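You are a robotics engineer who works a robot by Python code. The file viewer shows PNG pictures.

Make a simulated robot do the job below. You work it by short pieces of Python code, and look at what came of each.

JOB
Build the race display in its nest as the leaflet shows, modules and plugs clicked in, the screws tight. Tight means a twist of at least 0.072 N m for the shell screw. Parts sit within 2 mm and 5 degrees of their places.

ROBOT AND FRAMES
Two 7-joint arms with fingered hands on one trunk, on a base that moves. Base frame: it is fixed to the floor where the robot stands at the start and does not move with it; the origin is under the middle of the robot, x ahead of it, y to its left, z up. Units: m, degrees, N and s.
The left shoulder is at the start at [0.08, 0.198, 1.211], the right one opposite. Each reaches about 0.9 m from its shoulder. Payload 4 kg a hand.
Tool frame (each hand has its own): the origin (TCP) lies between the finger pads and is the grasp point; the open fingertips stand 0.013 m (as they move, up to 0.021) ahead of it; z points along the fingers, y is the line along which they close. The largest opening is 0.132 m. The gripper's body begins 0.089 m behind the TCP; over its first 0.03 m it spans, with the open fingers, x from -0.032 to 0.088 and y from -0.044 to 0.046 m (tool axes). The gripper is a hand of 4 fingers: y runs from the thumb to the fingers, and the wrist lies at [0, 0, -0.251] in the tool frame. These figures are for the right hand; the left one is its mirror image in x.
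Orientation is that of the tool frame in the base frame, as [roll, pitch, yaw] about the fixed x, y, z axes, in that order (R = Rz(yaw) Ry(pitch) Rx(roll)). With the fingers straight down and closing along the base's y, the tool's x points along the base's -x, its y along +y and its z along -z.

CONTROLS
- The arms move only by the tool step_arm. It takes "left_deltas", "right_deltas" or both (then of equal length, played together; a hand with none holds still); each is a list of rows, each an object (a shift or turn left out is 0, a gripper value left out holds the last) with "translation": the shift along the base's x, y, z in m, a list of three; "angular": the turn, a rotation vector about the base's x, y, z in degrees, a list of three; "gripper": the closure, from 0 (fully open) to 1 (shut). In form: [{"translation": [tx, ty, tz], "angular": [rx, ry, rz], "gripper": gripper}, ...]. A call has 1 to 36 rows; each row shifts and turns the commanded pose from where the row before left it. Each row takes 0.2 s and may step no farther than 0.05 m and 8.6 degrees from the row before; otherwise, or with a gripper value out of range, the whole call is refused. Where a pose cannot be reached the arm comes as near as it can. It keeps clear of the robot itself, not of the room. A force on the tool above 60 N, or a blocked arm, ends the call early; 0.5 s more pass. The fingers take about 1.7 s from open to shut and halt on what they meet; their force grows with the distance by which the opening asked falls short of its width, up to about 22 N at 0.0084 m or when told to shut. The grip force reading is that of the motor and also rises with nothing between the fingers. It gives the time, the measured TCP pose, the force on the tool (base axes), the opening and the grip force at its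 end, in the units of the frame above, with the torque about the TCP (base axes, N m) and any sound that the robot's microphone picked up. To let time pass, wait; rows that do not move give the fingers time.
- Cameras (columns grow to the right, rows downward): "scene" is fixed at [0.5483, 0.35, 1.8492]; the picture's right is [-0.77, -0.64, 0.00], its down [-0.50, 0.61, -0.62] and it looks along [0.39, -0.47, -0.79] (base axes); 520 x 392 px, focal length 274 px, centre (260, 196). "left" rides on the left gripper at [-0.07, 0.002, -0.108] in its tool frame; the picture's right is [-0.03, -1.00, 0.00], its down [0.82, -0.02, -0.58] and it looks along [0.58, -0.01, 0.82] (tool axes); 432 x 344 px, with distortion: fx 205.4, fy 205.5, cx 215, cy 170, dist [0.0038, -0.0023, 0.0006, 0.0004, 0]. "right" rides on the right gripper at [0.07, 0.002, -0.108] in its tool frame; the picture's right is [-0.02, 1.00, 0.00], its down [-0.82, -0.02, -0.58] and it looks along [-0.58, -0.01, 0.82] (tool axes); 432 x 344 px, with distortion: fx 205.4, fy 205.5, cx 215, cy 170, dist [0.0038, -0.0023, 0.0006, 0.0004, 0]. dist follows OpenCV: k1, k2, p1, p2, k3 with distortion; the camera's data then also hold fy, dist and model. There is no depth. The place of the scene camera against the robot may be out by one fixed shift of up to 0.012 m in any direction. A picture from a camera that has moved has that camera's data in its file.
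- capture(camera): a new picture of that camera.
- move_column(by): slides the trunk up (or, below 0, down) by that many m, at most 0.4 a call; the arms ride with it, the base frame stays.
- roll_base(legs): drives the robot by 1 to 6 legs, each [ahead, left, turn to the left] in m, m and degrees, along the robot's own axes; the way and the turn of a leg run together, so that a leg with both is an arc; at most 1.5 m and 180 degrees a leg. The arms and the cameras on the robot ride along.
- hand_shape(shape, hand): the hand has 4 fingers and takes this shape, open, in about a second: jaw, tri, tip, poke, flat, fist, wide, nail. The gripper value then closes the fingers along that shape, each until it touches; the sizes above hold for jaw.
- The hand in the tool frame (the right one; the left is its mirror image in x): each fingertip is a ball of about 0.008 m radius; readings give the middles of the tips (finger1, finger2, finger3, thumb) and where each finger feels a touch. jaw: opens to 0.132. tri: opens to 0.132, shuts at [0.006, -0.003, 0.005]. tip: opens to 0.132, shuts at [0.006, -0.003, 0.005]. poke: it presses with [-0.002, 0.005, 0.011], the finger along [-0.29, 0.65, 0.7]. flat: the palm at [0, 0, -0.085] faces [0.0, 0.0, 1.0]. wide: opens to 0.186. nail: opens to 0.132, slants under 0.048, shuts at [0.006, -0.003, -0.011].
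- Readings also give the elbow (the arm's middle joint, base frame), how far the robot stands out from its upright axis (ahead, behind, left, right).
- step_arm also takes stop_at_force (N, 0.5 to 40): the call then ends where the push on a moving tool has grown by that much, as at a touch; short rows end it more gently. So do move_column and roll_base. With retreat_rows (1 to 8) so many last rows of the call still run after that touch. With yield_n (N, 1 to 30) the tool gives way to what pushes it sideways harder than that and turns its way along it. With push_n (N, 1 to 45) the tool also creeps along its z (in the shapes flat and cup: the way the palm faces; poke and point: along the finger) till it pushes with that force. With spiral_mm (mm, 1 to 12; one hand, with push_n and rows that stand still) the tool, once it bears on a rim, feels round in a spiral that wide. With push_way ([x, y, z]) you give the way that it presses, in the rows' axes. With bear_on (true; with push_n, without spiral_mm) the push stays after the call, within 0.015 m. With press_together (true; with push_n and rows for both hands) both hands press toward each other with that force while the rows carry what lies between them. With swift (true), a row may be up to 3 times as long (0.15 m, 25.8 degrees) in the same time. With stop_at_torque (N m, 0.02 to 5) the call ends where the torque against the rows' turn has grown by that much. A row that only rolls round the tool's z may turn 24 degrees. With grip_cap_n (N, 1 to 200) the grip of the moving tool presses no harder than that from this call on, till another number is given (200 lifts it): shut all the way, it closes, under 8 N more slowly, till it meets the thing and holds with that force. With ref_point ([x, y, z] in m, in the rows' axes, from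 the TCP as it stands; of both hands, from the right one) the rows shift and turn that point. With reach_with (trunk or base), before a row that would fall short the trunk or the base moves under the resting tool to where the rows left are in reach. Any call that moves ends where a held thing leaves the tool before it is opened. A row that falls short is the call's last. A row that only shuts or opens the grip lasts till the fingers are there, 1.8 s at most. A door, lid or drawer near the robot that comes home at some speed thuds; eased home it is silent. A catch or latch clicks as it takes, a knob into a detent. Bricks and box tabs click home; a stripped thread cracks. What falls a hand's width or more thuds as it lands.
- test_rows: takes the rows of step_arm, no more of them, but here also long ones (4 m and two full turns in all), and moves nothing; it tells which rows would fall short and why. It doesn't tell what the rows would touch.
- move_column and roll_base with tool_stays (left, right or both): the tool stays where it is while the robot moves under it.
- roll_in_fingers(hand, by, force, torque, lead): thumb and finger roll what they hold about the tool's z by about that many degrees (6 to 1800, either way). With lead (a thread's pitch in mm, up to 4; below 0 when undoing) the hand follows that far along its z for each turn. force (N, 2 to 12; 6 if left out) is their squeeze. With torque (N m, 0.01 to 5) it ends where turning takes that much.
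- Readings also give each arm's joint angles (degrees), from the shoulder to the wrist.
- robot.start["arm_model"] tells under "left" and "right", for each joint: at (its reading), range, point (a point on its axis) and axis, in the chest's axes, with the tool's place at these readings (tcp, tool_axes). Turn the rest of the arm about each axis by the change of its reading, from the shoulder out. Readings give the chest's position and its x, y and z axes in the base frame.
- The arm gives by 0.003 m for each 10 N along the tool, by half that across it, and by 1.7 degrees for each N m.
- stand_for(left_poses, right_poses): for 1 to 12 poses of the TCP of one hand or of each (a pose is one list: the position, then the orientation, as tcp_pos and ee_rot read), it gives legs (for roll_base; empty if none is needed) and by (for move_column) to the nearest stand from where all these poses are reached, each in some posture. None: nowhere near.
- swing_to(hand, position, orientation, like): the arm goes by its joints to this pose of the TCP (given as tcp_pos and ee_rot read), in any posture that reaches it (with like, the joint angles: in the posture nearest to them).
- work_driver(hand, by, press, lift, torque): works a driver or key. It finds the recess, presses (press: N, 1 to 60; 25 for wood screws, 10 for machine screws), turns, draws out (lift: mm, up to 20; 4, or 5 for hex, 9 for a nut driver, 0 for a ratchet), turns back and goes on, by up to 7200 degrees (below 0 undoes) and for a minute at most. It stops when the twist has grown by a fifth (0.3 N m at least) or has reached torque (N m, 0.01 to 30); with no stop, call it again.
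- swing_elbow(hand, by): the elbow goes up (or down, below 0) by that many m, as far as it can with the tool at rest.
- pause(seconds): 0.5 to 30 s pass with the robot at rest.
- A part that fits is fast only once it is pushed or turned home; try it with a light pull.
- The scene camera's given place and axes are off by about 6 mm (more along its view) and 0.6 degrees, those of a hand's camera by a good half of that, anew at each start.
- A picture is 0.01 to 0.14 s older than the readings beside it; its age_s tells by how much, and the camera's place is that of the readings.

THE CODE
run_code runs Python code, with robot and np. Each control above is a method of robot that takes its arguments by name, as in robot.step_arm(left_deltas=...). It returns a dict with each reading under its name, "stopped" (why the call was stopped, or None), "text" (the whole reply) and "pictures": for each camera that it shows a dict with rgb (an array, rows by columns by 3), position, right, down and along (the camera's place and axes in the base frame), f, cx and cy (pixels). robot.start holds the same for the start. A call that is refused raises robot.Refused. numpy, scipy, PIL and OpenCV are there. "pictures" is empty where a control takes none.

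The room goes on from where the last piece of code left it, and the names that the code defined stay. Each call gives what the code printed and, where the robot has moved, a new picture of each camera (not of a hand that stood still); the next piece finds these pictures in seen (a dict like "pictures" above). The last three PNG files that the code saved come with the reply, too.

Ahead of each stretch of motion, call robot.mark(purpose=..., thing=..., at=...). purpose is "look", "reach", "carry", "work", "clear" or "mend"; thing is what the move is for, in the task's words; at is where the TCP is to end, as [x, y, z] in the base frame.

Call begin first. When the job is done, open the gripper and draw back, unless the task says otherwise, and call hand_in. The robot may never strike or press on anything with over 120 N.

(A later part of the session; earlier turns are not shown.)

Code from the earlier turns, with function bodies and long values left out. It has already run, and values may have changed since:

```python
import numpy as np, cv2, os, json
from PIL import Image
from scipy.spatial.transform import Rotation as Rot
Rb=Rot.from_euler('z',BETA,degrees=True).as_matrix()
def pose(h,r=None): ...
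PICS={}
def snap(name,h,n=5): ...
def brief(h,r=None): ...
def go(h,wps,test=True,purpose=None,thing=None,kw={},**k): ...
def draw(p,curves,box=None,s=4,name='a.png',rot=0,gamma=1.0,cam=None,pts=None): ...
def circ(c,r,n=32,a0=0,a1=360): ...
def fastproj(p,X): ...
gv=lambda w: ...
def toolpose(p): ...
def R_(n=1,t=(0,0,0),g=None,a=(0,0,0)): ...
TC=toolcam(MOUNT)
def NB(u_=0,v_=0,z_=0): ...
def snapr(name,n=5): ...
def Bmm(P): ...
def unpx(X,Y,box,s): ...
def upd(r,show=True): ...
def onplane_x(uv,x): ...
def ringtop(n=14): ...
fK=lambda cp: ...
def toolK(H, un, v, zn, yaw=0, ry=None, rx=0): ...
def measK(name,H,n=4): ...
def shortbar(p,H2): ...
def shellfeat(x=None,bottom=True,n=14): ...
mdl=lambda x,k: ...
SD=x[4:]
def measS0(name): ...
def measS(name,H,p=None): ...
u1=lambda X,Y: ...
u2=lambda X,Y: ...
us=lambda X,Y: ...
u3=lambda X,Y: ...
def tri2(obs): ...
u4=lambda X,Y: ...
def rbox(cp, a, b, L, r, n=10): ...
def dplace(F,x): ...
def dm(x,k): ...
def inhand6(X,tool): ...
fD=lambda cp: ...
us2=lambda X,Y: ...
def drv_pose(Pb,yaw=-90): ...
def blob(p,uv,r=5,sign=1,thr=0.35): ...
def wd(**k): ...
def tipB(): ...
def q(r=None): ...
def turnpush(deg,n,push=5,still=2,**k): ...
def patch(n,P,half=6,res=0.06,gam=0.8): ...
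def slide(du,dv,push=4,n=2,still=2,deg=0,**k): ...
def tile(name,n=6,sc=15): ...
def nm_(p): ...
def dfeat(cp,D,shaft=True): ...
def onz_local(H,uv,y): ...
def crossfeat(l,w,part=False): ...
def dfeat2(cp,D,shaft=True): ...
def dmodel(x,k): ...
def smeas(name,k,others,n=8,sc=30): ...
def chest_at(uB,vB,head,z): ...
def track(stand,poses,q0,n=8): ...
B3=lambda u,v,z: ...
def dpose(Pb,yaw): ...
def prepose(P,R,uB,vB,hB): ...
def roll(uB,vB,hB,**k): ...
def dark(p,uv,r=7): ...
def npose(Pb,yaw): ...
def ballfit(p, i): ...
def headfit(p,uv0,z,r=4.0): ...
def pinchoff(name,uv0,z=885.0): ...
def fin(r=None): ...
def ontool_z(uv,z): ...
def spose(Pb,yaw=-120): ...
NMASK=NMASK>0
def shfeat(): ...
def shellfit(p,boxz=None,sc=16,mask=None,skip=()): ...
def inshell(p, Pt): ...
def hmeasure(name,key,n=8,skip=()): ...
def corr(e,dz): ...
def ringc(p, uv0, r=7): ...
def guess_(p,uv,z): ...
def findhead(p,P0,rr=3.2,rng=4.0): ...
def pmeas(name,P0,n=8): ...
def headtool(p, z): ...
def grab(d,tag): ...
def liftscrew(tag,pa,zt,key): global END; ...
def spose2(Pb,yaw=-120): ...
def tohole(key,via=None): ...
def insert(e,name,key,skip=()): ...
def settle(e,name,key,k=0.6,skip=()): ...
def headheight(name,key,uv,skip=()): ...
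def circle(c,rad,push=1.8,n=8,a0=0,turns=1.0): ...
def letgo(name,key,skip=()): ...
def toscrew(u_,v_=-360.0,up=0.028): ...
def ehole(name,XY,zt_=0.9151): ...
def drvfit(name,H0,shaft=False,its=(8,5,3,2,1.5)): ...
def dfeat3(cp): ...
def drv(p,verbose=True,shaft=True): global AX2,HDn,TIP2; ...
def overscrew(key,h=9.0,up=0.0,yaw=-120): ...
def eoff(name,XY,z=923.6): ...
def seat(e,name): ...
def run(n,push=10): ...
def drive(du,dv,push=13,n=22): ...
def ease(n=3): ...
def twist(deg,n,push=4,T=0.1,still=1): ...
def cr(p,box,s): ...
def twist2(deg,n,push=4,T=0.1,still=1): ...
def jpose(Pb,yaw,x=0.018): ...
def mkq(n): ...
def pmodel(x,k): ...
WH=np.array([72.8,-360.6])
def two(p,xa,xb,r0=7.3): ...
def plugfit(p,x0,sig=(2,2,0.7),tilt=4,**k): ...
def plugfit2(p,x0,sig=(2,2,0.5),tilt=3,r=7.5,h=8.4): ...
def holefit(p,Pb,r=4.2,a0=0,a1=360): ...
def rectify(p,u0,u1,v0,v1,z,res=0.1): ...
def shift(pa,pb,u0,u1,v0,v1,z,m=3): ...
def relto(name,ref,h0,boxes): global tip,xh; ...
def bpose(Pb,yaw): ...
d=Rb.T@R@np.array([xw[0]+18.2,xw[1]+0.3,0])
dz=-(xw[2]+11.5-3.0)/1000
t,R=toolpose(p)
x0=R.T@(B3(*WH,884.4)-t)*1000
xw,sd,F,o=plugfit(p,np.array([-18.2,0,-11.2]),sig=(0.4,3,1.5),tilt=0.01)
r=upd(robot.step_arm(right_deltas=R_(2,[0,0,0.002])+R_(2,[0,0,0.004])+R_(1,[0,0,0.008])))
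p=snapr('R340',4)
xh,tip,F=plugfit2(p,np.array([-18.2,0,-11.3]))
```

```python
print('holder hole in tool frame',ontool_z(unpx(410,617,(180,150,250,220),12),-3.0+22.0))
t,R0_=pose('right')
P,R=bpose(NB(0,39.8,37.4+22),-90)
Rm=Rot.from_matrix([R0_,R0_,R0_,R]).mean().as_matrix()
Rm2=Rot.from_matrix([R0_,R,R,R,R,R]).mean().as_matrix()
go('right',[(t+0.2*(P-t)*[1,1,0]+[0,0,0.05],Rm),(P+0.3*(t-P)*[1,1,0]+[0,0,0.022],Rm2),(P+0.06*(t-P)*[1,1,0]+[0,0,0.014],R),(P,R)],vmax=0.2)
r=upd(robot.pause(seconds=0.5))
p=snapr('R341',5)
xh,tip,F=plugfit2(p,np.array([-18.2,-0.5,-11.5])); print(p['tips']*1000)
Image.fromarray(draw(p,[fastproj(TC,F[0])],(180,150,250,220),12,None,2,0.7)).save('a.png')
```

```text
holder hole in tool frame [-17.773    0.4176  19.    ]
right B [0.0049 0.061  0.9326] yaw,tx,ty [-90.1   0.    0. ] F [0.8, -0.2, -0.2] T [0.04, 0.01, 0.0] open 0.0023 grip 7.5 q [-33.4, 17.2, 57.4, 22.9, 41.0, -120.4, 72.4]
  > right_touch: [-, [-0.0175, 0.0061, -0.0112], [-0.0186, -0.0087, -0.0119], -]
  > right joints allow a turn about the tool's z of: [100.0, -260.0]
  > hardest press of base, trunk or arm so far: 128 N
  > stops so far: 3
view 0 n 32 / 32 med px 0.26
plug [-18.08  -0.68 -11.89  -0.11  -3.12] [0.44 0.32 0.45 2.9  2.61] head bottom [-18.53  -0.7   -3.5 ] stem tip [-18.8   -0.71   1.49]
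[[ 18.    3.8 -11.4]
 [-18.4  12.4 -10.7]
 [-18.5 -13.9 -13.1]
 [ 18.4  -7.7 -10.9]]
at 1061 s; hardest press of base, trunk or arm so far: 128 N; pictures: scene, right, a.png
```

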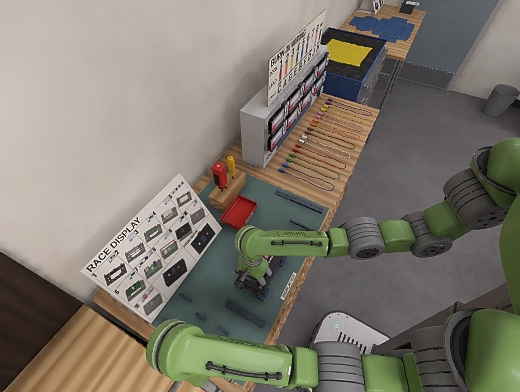

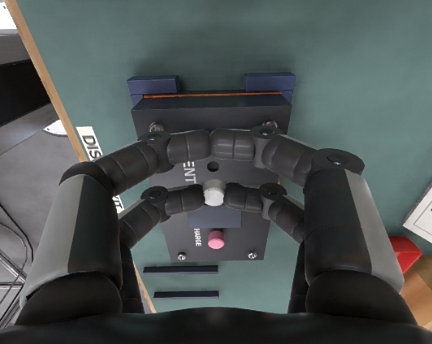

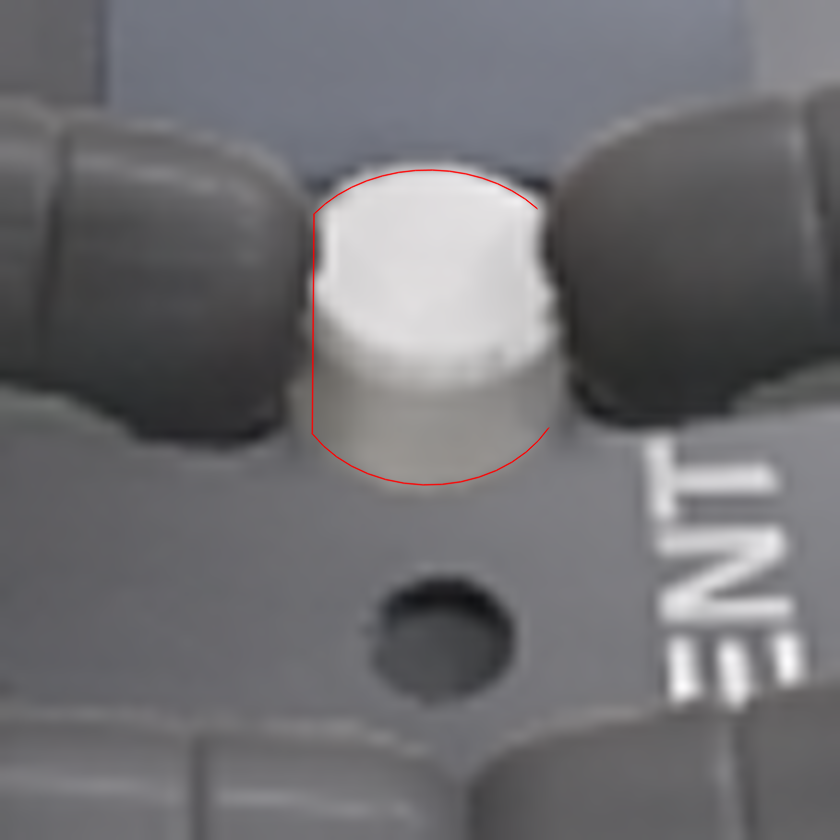

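```python
p=PICS['R341']; bx=(180,150,250,220)
hv=guess_(p,unpx(442,640,bx,12),0.9152); t,R=toolpose(p); STEM=np.array([-18.2,-0.55,1.6])
s_=Bmm(t+R@STEM/1000); print(Bmm(t),hv,s_,s_-hv)
for uv in ([189,172.],[183,256.],[253,255.],[216,240.]): print(guess_(p,np.array(uv),0.9152).round(1))
m=np.zeros((344,432),bool)
print(type(NMASK),NMASK.shape,NMASK.dtype,NMASK.mean())
Image.fromarray(np.clip(rectify(p,-55,60,-90,100,915.2,0.2),0,255).astype(np.uint8)).save('a.png')
```

```text
[  5.2362  61.3548 933.3592] [  3.7421  45.9033 915.2   ] [  4.6742  43.1538 931.7747] [ 0.932  -2.7495 16.5747]
[-14.1  41.1 915.2]
[-31.3 -67.1 915.2]
[ 42.2 -67.8 915.2]
[  4.  -41.3 915.2]
<class 'numpy.ndarray'> (344, 432) bool 0.5480795111972437
at 1061 s; hardest press of base, trunk or arm so far: 128 N; pictures: a.png
```

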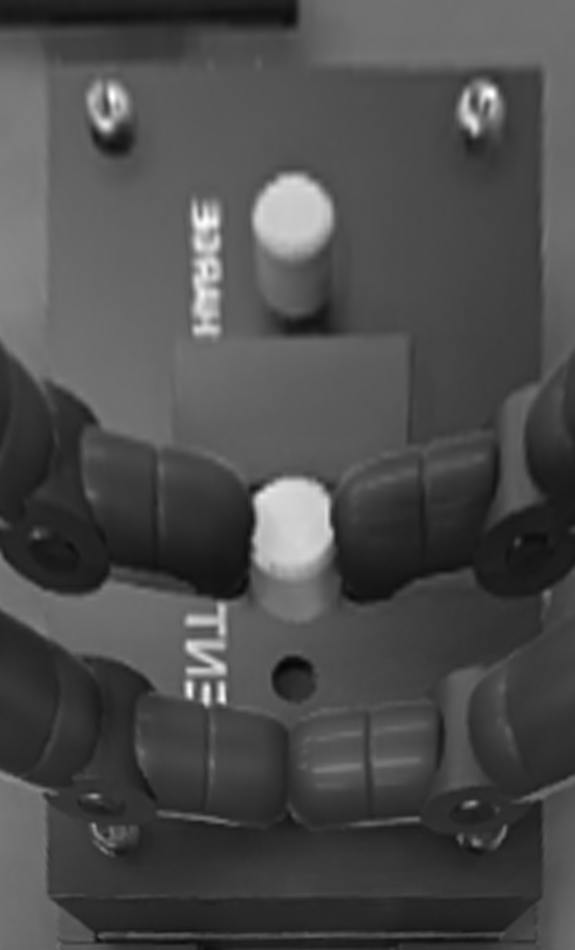

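```python
r=upd(robot.step_arm(right_deltas=R_(2,[-0.0003,0.0012,-0.004])+R_(1,[0,0,-0.003])+R_(1,[0,0,-0.002]))); brief('right')
def relW(name):
    p=snapr(name,5); xx,tp,F=plugfit2(p,np.array([-18.2,-0.5,-11.5]))
    ds=[shift(PICS['R341'],p,*b) for b in BOXW]
    t,R=toolpose(p); s_=Bmm(t+R@(STEM+np.r_[xx[:2]-[-18.08,-0.68],0])/1000); print('stem rel',[(s_-np.r_[hv[:2]+d,915.2]).round(2) for d in ds])
    Image.fromarray(np.clip(np.hstack([rectify(PICS['R341'],-55,60,-90,100,915.2,0.2),rectify(p,-55,60,-90,100,915.2,0.2)]),0,255).astype(np.uint8)).save('a.png')
BOXW=[(-52,58,84,94,915.2),(-20,-9,-52,-30,915.2)]
relW('R342')
```

```text
right B [0.0036 0.0639 0.922 ] yaw,tx,ty [-90.1   0.    0. ] F [0.5, 0.2, 0.8] T [-0.02, 0.01, -0.01] open 0.0023 grip 6.8 q [-33.7, 17.6, 55.4, 23.1, 39.7, -118.1, 71.5]
view 0 n 32 / 32 med px 0.33
plug [-18.51  -0.92 -11.79  -0.17  -2.41] [0.51 0.34 0.46 2.91 2.69] head bottom [-18.86  -0.95  -3.4 ] stem tip [-19.07  -0.96   1.6 ]
  shift [ 0.4 -0.3] score 0.92
  shift [ 0.8 -2.1] score 0.96
stem rel [array([0.06, 0.34, 4.98]), array([-0.34,  2.14,  4.98])]
at 1062 s; hardest press of base, trunk or arm so far: 128 N; pictures: scene, right, a.png
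```

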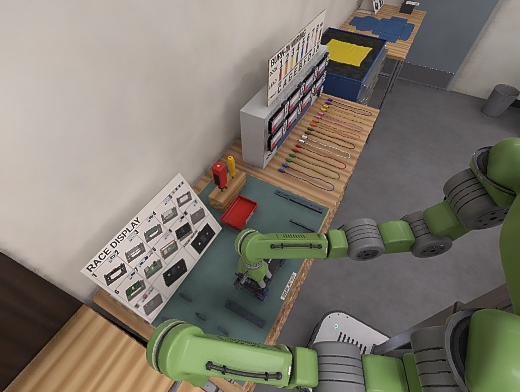

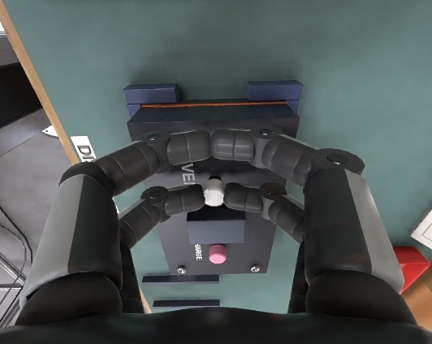

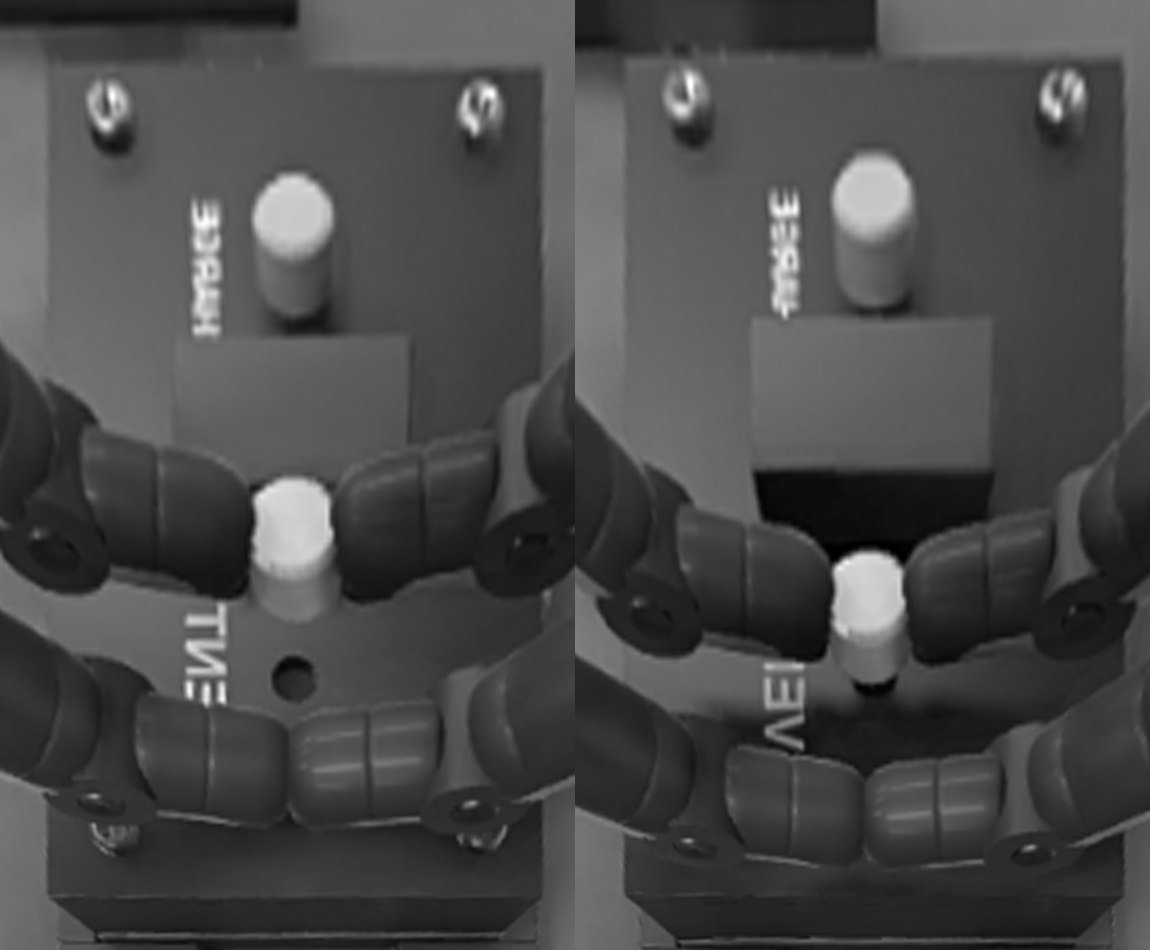

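```python
p=PICS['R342']; t,R=toolpose(p)
xx,tp,F=plugfit2(p,np.array([-18.2,-0.5,-11.5]))
ring=circ([0,0,0],4.25,40)[0]*[1,1,0]+[-18.4,-0.8,6.3]
Image.fromarray(draw(p,[fastproj(TC,F[0]),fastproj(TC,ring/1000)],(195,165,235,210),20,None,2,0.6)).save('a.png')
print(Bmm(t),SD)
```

```text
view 0 n 32 / 32 med px 0.33
plug [-18.51  -0.92 -11.79  -0.17  -2.41] [0.51 0.34 0.46 2.91 2.69] head bottom [-18.86  -0.95  -3.4 ] stem tip [-19.07  -0.96   1.6 ]
[  4.9938  64.5741 921.7496] [49.9577 83.6782 26.5948 21.6531 13.8594 11.8423]
at 1062 s; hardest press of base, trunk or arm so far: 128 N; pictures: a.png
```

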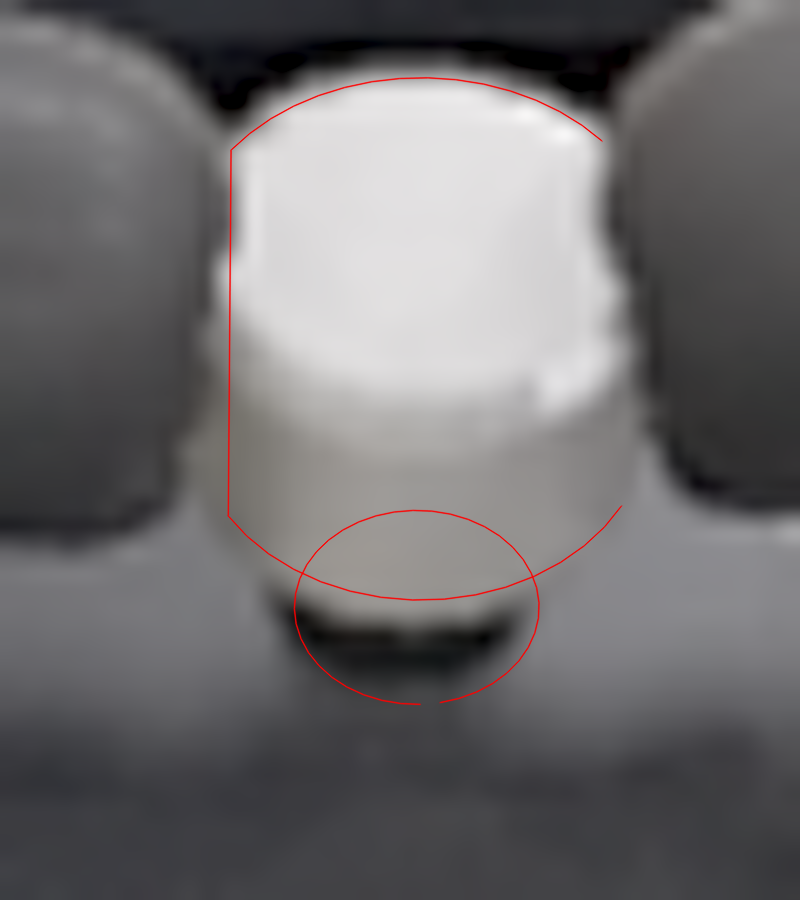

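```python
robot.mark(purpose='work',thing='white plug',at=[float(x) for x in pose('right')[0]-[0,0,0.0095]])
r=upd(robot.step_arm(right_deltas=R_(1,[0.0006,0.0002,-0.002])+R_(1,[0,0,-0.002])+R_(8),push_n=3)); brief('right'); print(r.get('right_mean force'),r.get('right_touch'))
p=snapr('R343',5); xx,tp,F=plugfit2(p,np.array([-18.2,-0.5,-11.5]))
Image.fromarray(draw(p,[fastproj(TC,F[0])],(195,165,235,210),20,None,2,0.6)).save('a.png')
```

```text
right B [0.0036 0.0653 0.9119] yaw,tx,ty [-90.1   0.2  -0.1] F [-1.9, -1.2, 7.3] T [0.13, 0.03, 0.1] open 0.0038 grip 6.7 q [-33.7, 17.8, 53.8, 23.3, 38.8, -116.3, 70.4]
[0.72, -0.16, 1.97] [None, [-0.0187, 0.0049, -0.0106], None, None]
view 0 n 7 / 32 med px 0.37
plug [-18.73   0.66 -11.53   0.28  -0.08] [0.67 0.57 0.49 2.96 2.94] head bottom [-18.74   0.7   -3.13] stem tip [-18.75   0.73   1.87]
at 1067 s; hardest press of base, trunk or arm so far: 128 N; pictures: scene, right, a.png
```

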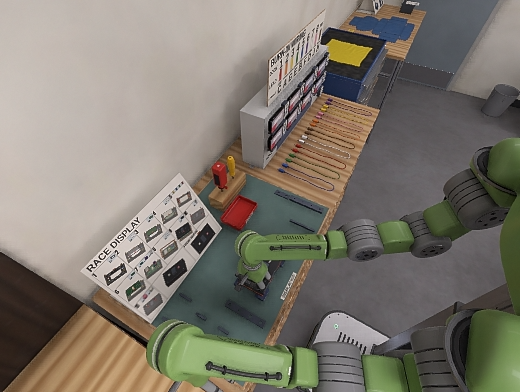

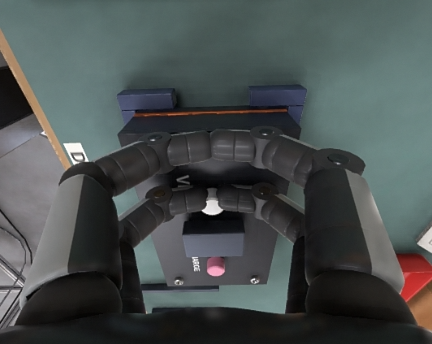

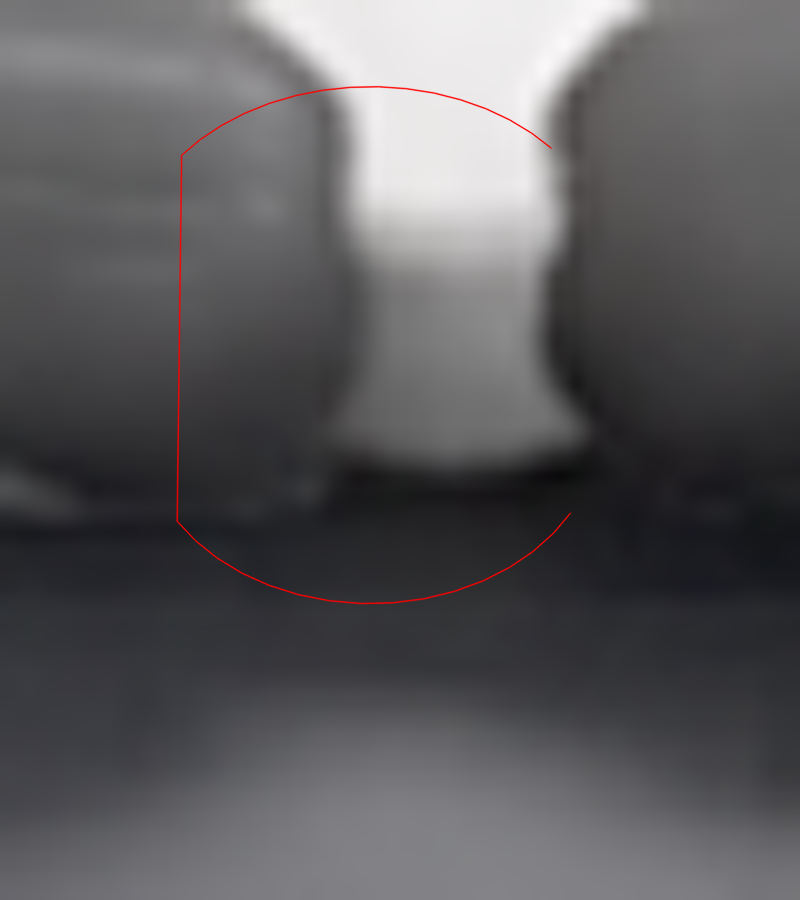

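```python
p=PICS['R343']; print(p['tips']*1000)
Image.fromarray(np.hstack([cr(PICS[n],(180,165,250,235),9) for n in ('R342','R343')])).save('a.png')
s=snap('S344','scene',4); l=snap('L344','left',4)
Image.fromarray(np.hstack([cr(s,(225,240,295,310),9),cr(l,(200,195,270,265),9)])).save('b.png')
```

```text
[[ 17.9   5.3 -11.4]
 [-17.1   9.3 -11.9]
 [-17.6 -13.3 -11.8]
 [ 17.8  -8.8 -11. ]]
at 1067 s; hardest press of base, trunk or arm so far: 128 N; pictures: a.png, b.png
```

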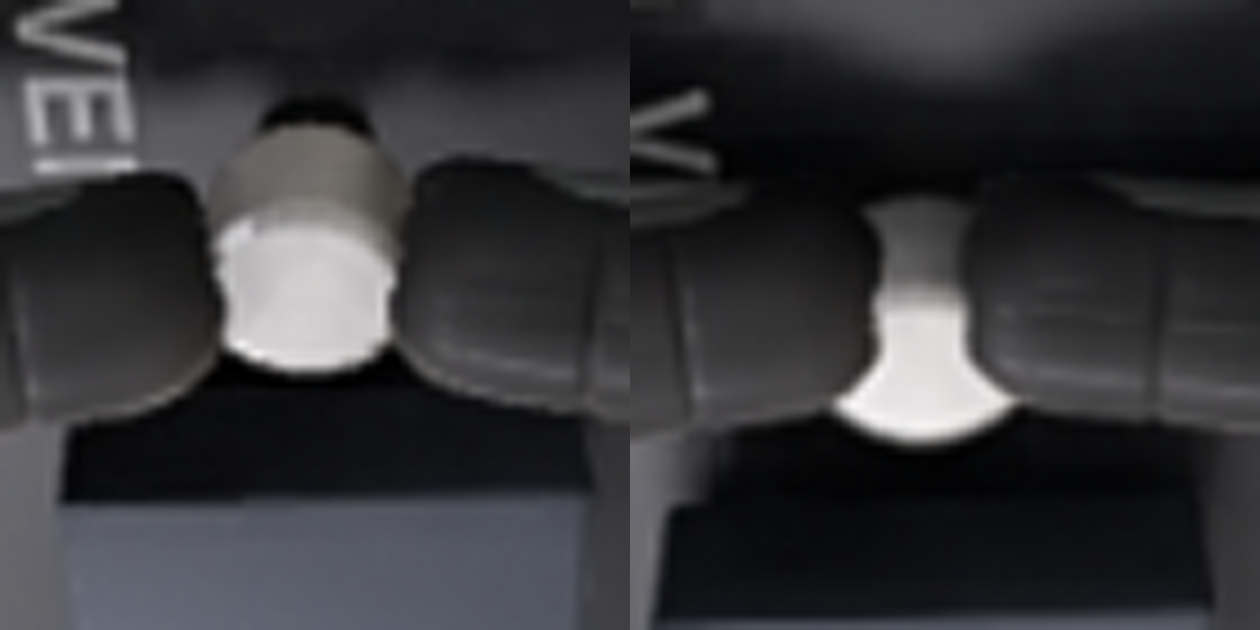

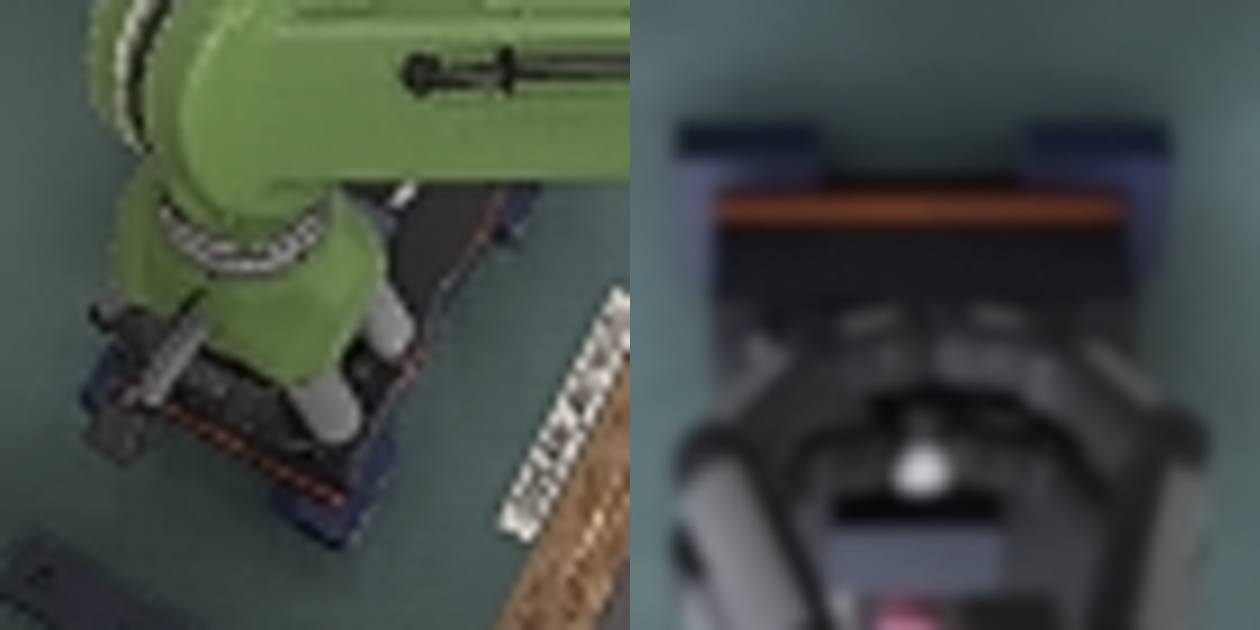

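```python
p=PICS['R343']; t,R=toolpose(p); print(Bmm(t))
for b in [(-52,58,84,94,915.2),(-20,-9,-52,-40,915.2),(-20,-9,52,60,915.2)]:
    shift(PICS['R342'],p,*b)
# plug features in the picture
def uvc(X,Y): return np.array([180+(X-630)/9-0.5,165+Y/9-0.5])
def uvd(X,Y): return np.array([180+(X)/9-0.5,165+Y/9-0.5])
print('before'); 
for nm,XY,dz,dx in [('far top',(308,373),0.5,7.5),('near top',(308,215),0.5,-7.5)]:
    print(nm,[ (ontool_z(uvd(*XY),zt+dz)+[dx,0,0]).round(1)[:2] for zt in (-11.5,)])
for nm,XY,dz,dx in [('far top',(925,443),0.5,7.5),('near top',(925,298),0.5,-7.5),('near bottom',(922,197),8.4,-7.5)]:
    print(nm,[ (zt,(ontool_z(uvc(*XY),zt+dz)+[dx,0,0]).round(1)[:2].tolist()) for zt in (-11.7,-14.2,-17)])
balls=[]
for k in (1,2):
    c=p['tips'][k]; d=c-TC['position']; d/=np.linalg.norm(d); a=np.cross(d,[0,1,0]); a/=np.linalg.norm(a); b=np.cross(d,a); th=np.linspace(0,2*np.pi,40)
    balls.append(fastproj(TC,c+0.008*(np.cos(th)[:,None]*a+np.sin(th)[:,None]*b)))
Image.fromarray(draw(p,balls,(185,175,245,230),15,None,2,0.7)).save('a.png')
Image.fromarray(np.clip(np.hstack([rectify(PICS['R342'],-55,60,-90,100,915.2,0.2),rectify(p,-55,60,-90,100,915.2,0.2)]),0,255).astype(np.uint8)).save('b.png')
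```

```text
[  5.1091  65.3988 911.2753]
  shift [-1.6  0.1] score 0.88
  shift [-1.4 -0.2] score 0.90
  shift [-2.  -0.9] score 0.91
before
far top [array([-19.4,  -1. ])]
near top [array([-19.6,  -0.6])]
far top [(-11.7, [-26.4, -2.2]), (-14.2, [-23.7, -2.1]), (-17, [-20.7, -2.0])]
near top [(-11.7, [-26.9, -1.7]), (-14.2, [-24.6, -1.6]), (-17, [-22.0, -1.5])]
near bottom [(-11.7, [-24.4, -1.9]), (-14.2, [-22.3, -1.8]), (-17, [-20.0, -1.7])]
at 1067 s; hardest press of base, trunk or arm so far: 128 N; pictures: a.png, b.png
```

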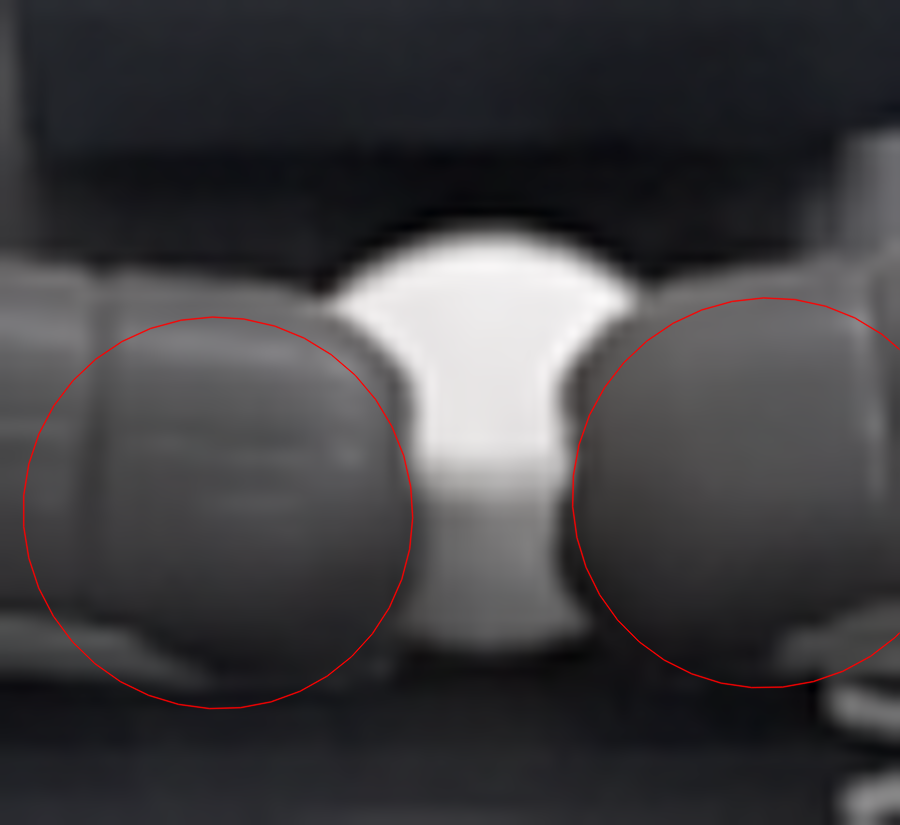

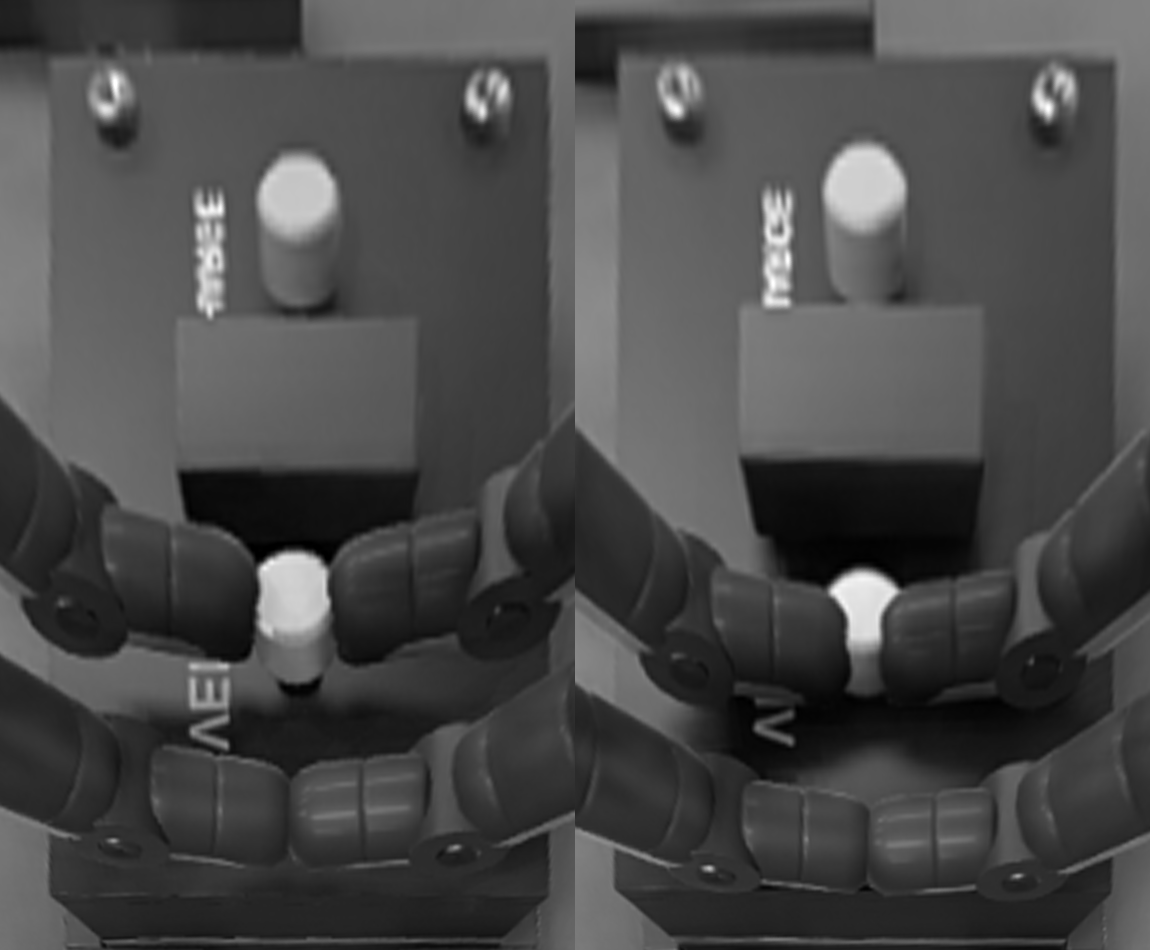

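```python
r=upd(robot.step_arm(right_deltas=R_(1,g=gv(0.024)))); brief('right'); print(np.array(r['right_fingertips'])*1000)
p=snapr('R345',4)
r=upd(robot.step_arm(right_deltas=R_(1,[0,-0.0005,0.005])+R_(2,[0,-0.0007,0.0068]))); brief('right')
p=snapr('R346',5)
Image.fromarray(np.hstack([cr(PICS[n],(180,160,250,230),9) for n in ('R345','R346')])).save('a.png')
Image.fromarray(np.clip(np.hstack([rectify(PICS[n],-55,60,-90,100,915.2,0.2) for n in ('R341','R346')]),0,255).astype(np.uint8)).save('b.png')
```

```text
right B [0.0052 0.0657 0.9117] yaw,tx,ty [-90.   -0.1   0. ] F [0.3, -0.4, 1.9] T [0.01, 0.02, -0.02] open 0.0243 grip 0.1 q [-33.7, 18.3, 53.5, 23.0, 38.8, -116.3, 70.4]
[[ 18.1  20.1 -10.5]
 [-18.5  20.2 -10.8]
 [-17.3 -19.9 -10.7]
 [ 18.  -20.5 -11.9]]
right B [0.0054 0.0626 0.927 ] yaw,tx,ty [-90.   -0.1  -0.1] F [0.9, -0.6, -0.5] T [-0.02, 0.02, 0.0] open 0.0242 grip 0.0 q [-33.5, 17.2, 56.9, 22.7, 40.3, -119.2, 71.8]
at 1071 s; hardest press of base, trunk or arm so far: 128 N; pictures: scene, right, a.png, b.png
```

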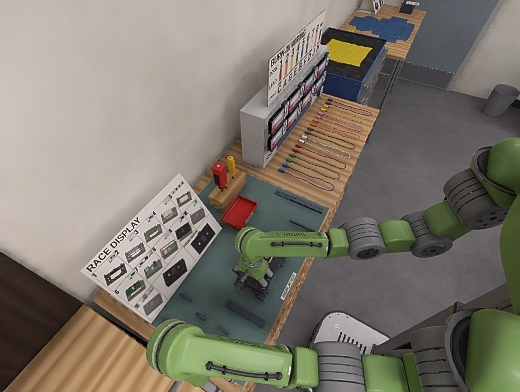

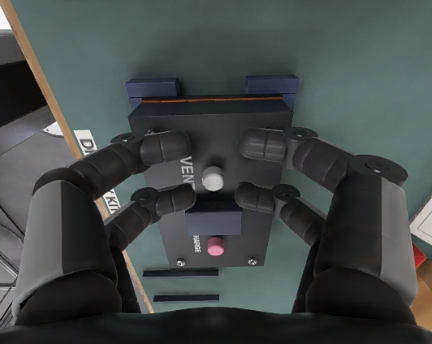

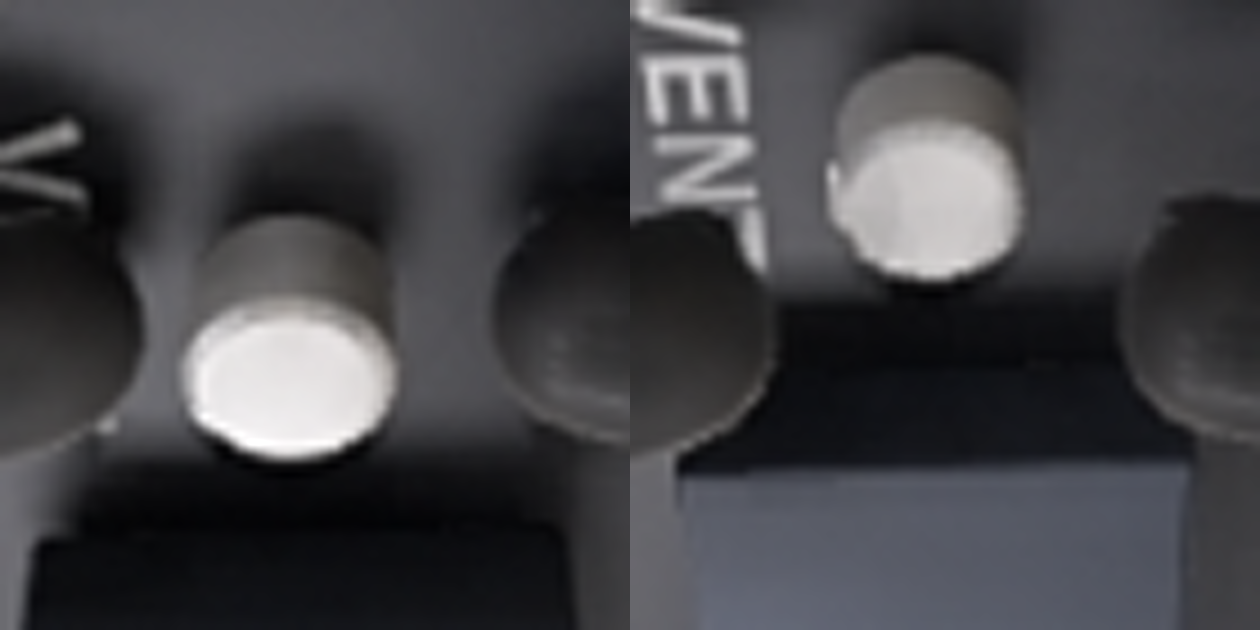

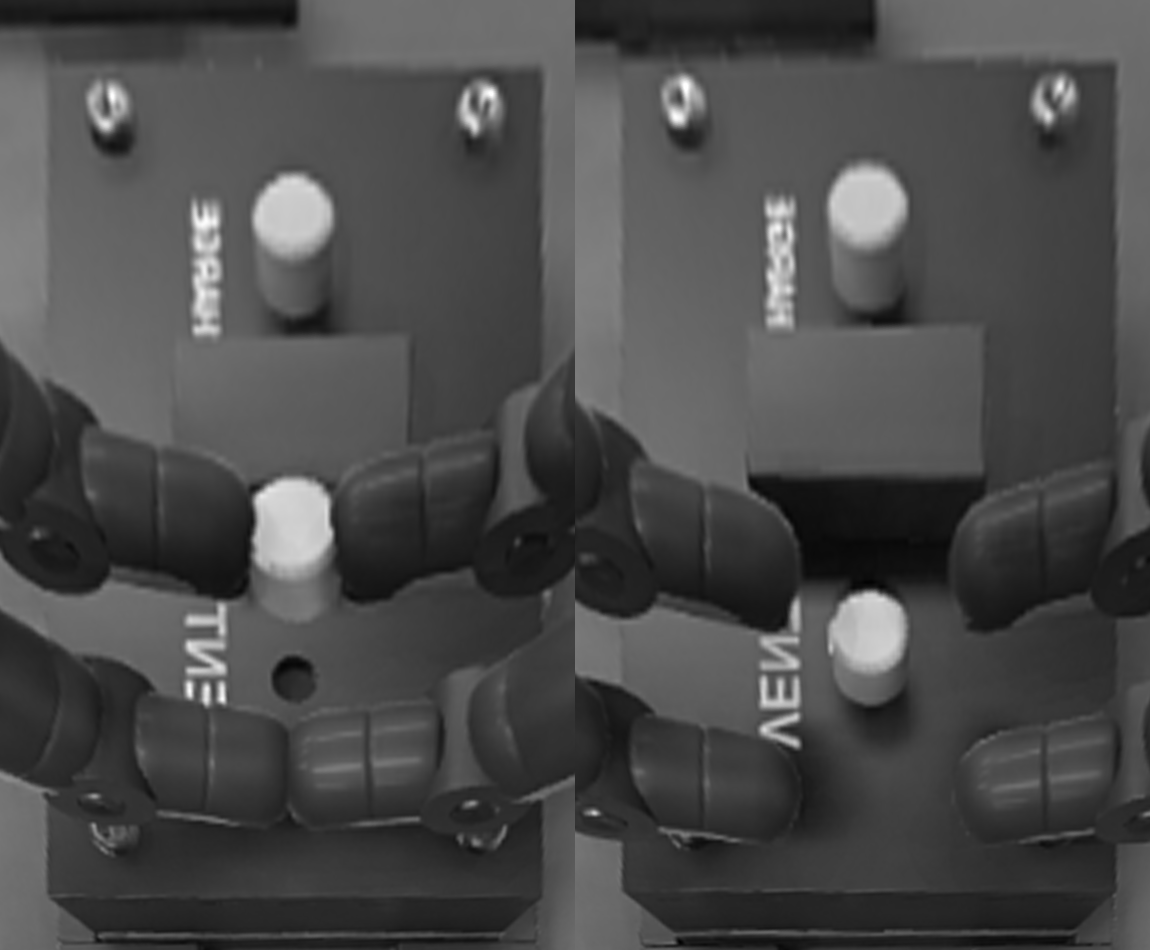

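```python
p=PICS['R346']; t,R=toolpose(p)
xw,sd,F,o=plugfit(p,np.array([-17.5,-1,(t[2]*1000-926.4)]),sig=(3,3,0.5),tilt=0.01); print(xw.round(2))
t,R=pose('right'); d=Rb.T@R@np.array([xw[0]+18.2,xw[1]+0.7,0]); print(d)
r=upd(robot.step_arm(right_deltas=R_(1,[d[0]*0.8e-3,d[1]*0.8e-3,0.0005],g=0.9)+R_(1,g=1.0),grip_cap_n=8)); brief('right'); print(np.array(r['right_fingertips'])*1000)
r=upd(robot.step_arm(right_deltas=R_(1,[0,0,-0.002])+R_(4),push_n=2)); brief('right'); print(r.get('right_mean force'))
p=snapr('R347',3)
Image.fromarray(cr(p,(180,160,250,230),9)).save('a.png')
```

```text
view 0 n 39 / 44 med px 0.17
[-16.85  -1.39   1.3    0.    -0.  ]
[-0.6886  1.347  -0.0036]
right B [0.0042 0.0633 0.9296] yaw,tx,ty [-90.   -0.1  -0.1] F [-0.1, 0.0, -0.4] T [0.0, 0.02, 0.04] open 0.0004 grip 7.5 q [-33.6, 17.5, 56.9, 22.5, 40.4, -119.3, 72.0]
[[ 18.4   4.7 -11.2]
 [-17.5   4.7 -10.3]
 [-18.6  -6.1 -10.8]
 [ 17.9  -7.1 -10.6]]
right B [0.0055 0.0631 0.9246] yaw,tx,ty [-90.   -0.1  -0.1] F [0.3, -0.9, 1.0] T [0.0, -0.02, 0.01] open 0.0004 grip 8.3 q [-33.6, 17.7, 55.9, 22.6, 39.8, -118.3, 71.4]
[0.16, 0.23, 0.0]
at 1074 s; hardest press of base, trunk or arm so far: 128 N; pictures: scene, right, a.png
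```

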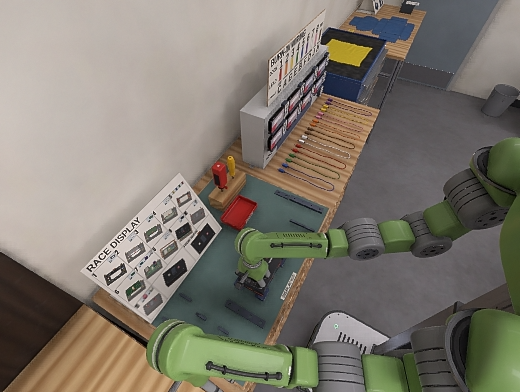

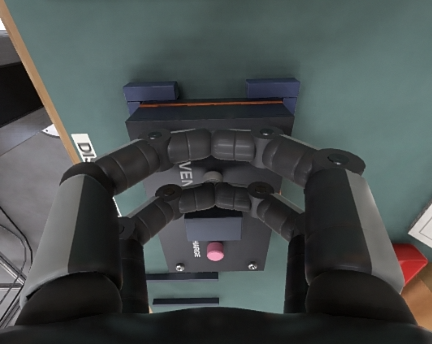

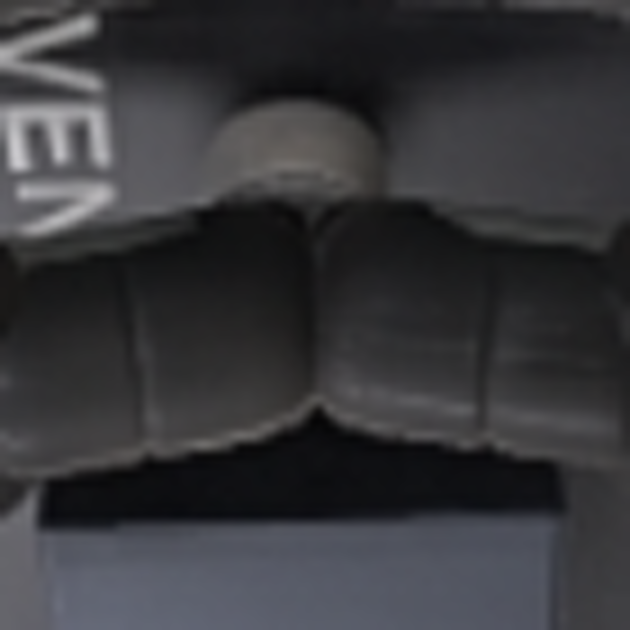

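```python
r=upd(robot.step_arm(right_deltas=R_(1,[-0.0013,0,0.0003])+R_(9),push_n=14)); brief('right'); print(r.get('right_mean force'),np.array(r['right_fingertips'])*1000)
p=snapr('R348',3)
Image.fromarray(cr(p,(180,160,250,230),9)).save('a.png')
```

```text
HEARD: snap
right B [0.0034 0.0621 0.921 ] yaw,tx,ty [-90.   -0.3  -0.4] F [0.1, -1.3, 14.1] T [-0.24, -0.04, -0.02] open 0.0004 grip 8.1 q [-33.8, 17.8, 55.3, 22.7, 39.0, -117.6, 71.1]
[0.19, -1.04, 12.26] [[ 18.4   4.  -10.8]
 [-17.6   6.1 -11.1]
 [-17.8  -6.1 -10.6]
 [ 19.2  -7.1 -10.5]]
at 1077 s; hardest press of base, trunk or arm so far: 128 N; pictures: scene, a.png
```

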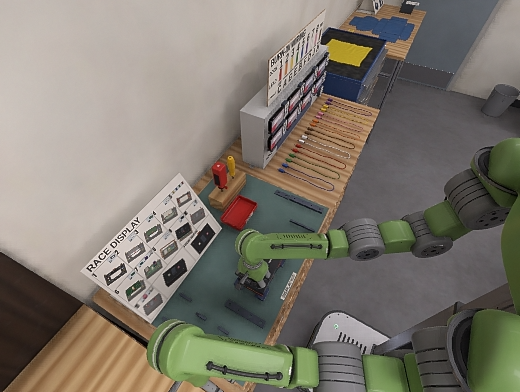

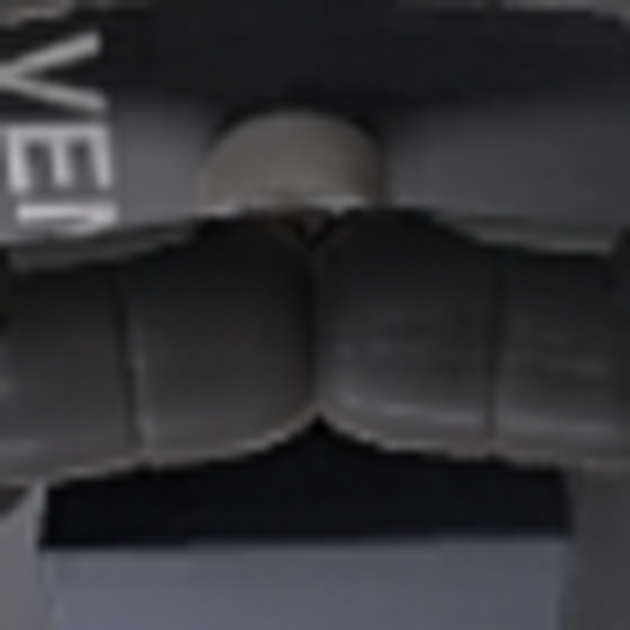

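```python
r=upd(robot.step_arm(right_deltas=R_(3,[0,0,0.004])+R_(1,g=gv(0.024)))); brief('right')
p=snapr('R349',4); t,R=toolpose(p)
xw,sd,F,o=plugfit(p,np.array([-18,-1,(t[2]*1000-923.9)]),sig=(3,3,0.5),tilt=0.01); print(xw.round(2))
t,R=pose('right'); d=Rb.T@R@np.array([xw[0]+18.2,xw[1]+0.3,0]); dz=0.9128-t[2]; print(d,dz)
r=upd(robot.step_arm(right_deltas=R_(2,[d[0]*0.45e-3,d[1]*0.45e-3,dz*0.4])+R_(1,[0,0,dz*0.2])+R_(3))); brief('right'); print(r.get('right_mean force'))
p=snapr('R350',4); t,R=toolpose(p)
xw,sd,F,o=plugfit(p,np.array([-18,-0.3,(t[2]*1000-923.9)]),sig=(3,3,0.5),tilt=0.01); print(xw.round(2))
Image.fromarray(draw(p,[fastproj(TC,F[0])],(180,160,250,225),12,None,2,0.7)).save('a.png')
```

```text
right B [0.0041 0.0631 0.9245] yaw,tx,ty [-90.   -0.1  -0.1] F [-0.2, 0.1, 0.4] T [-0.01, -0.07, 0.01] open 0.0224 grip 0.1 q [-33.6, 17.1, 56.7, 22.5, 40.0, -118.5, 71.6]
view 0 n 36 / 44 med px 0.22
[-18.82  -0.89   0.64   0.    -0.  ]
[-0.5937 -0.6242  0.0001] -0.011700000000000044
right B [0.0029 0.0624 0.9129] yaw,tx,ty [-90.   -0.1   0. ] F [-0.1, -0.1, 0.6] T [0.01, 0.05, 0.03] open 0.0225 grip 0.0 q [-33.6, 17.1, 55.2, 22.8, 38.9, -116.7, 70.6]
[0.03, -0.02, 0.01]
view 0 n 38 / 44 med px 0.23
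[-18.9   -0.4   -9.99   0.    -0.  ]
at 1080 s; hardest press of base, trunk or arm so far: 128 N; pictures: scene, right, a.png
```

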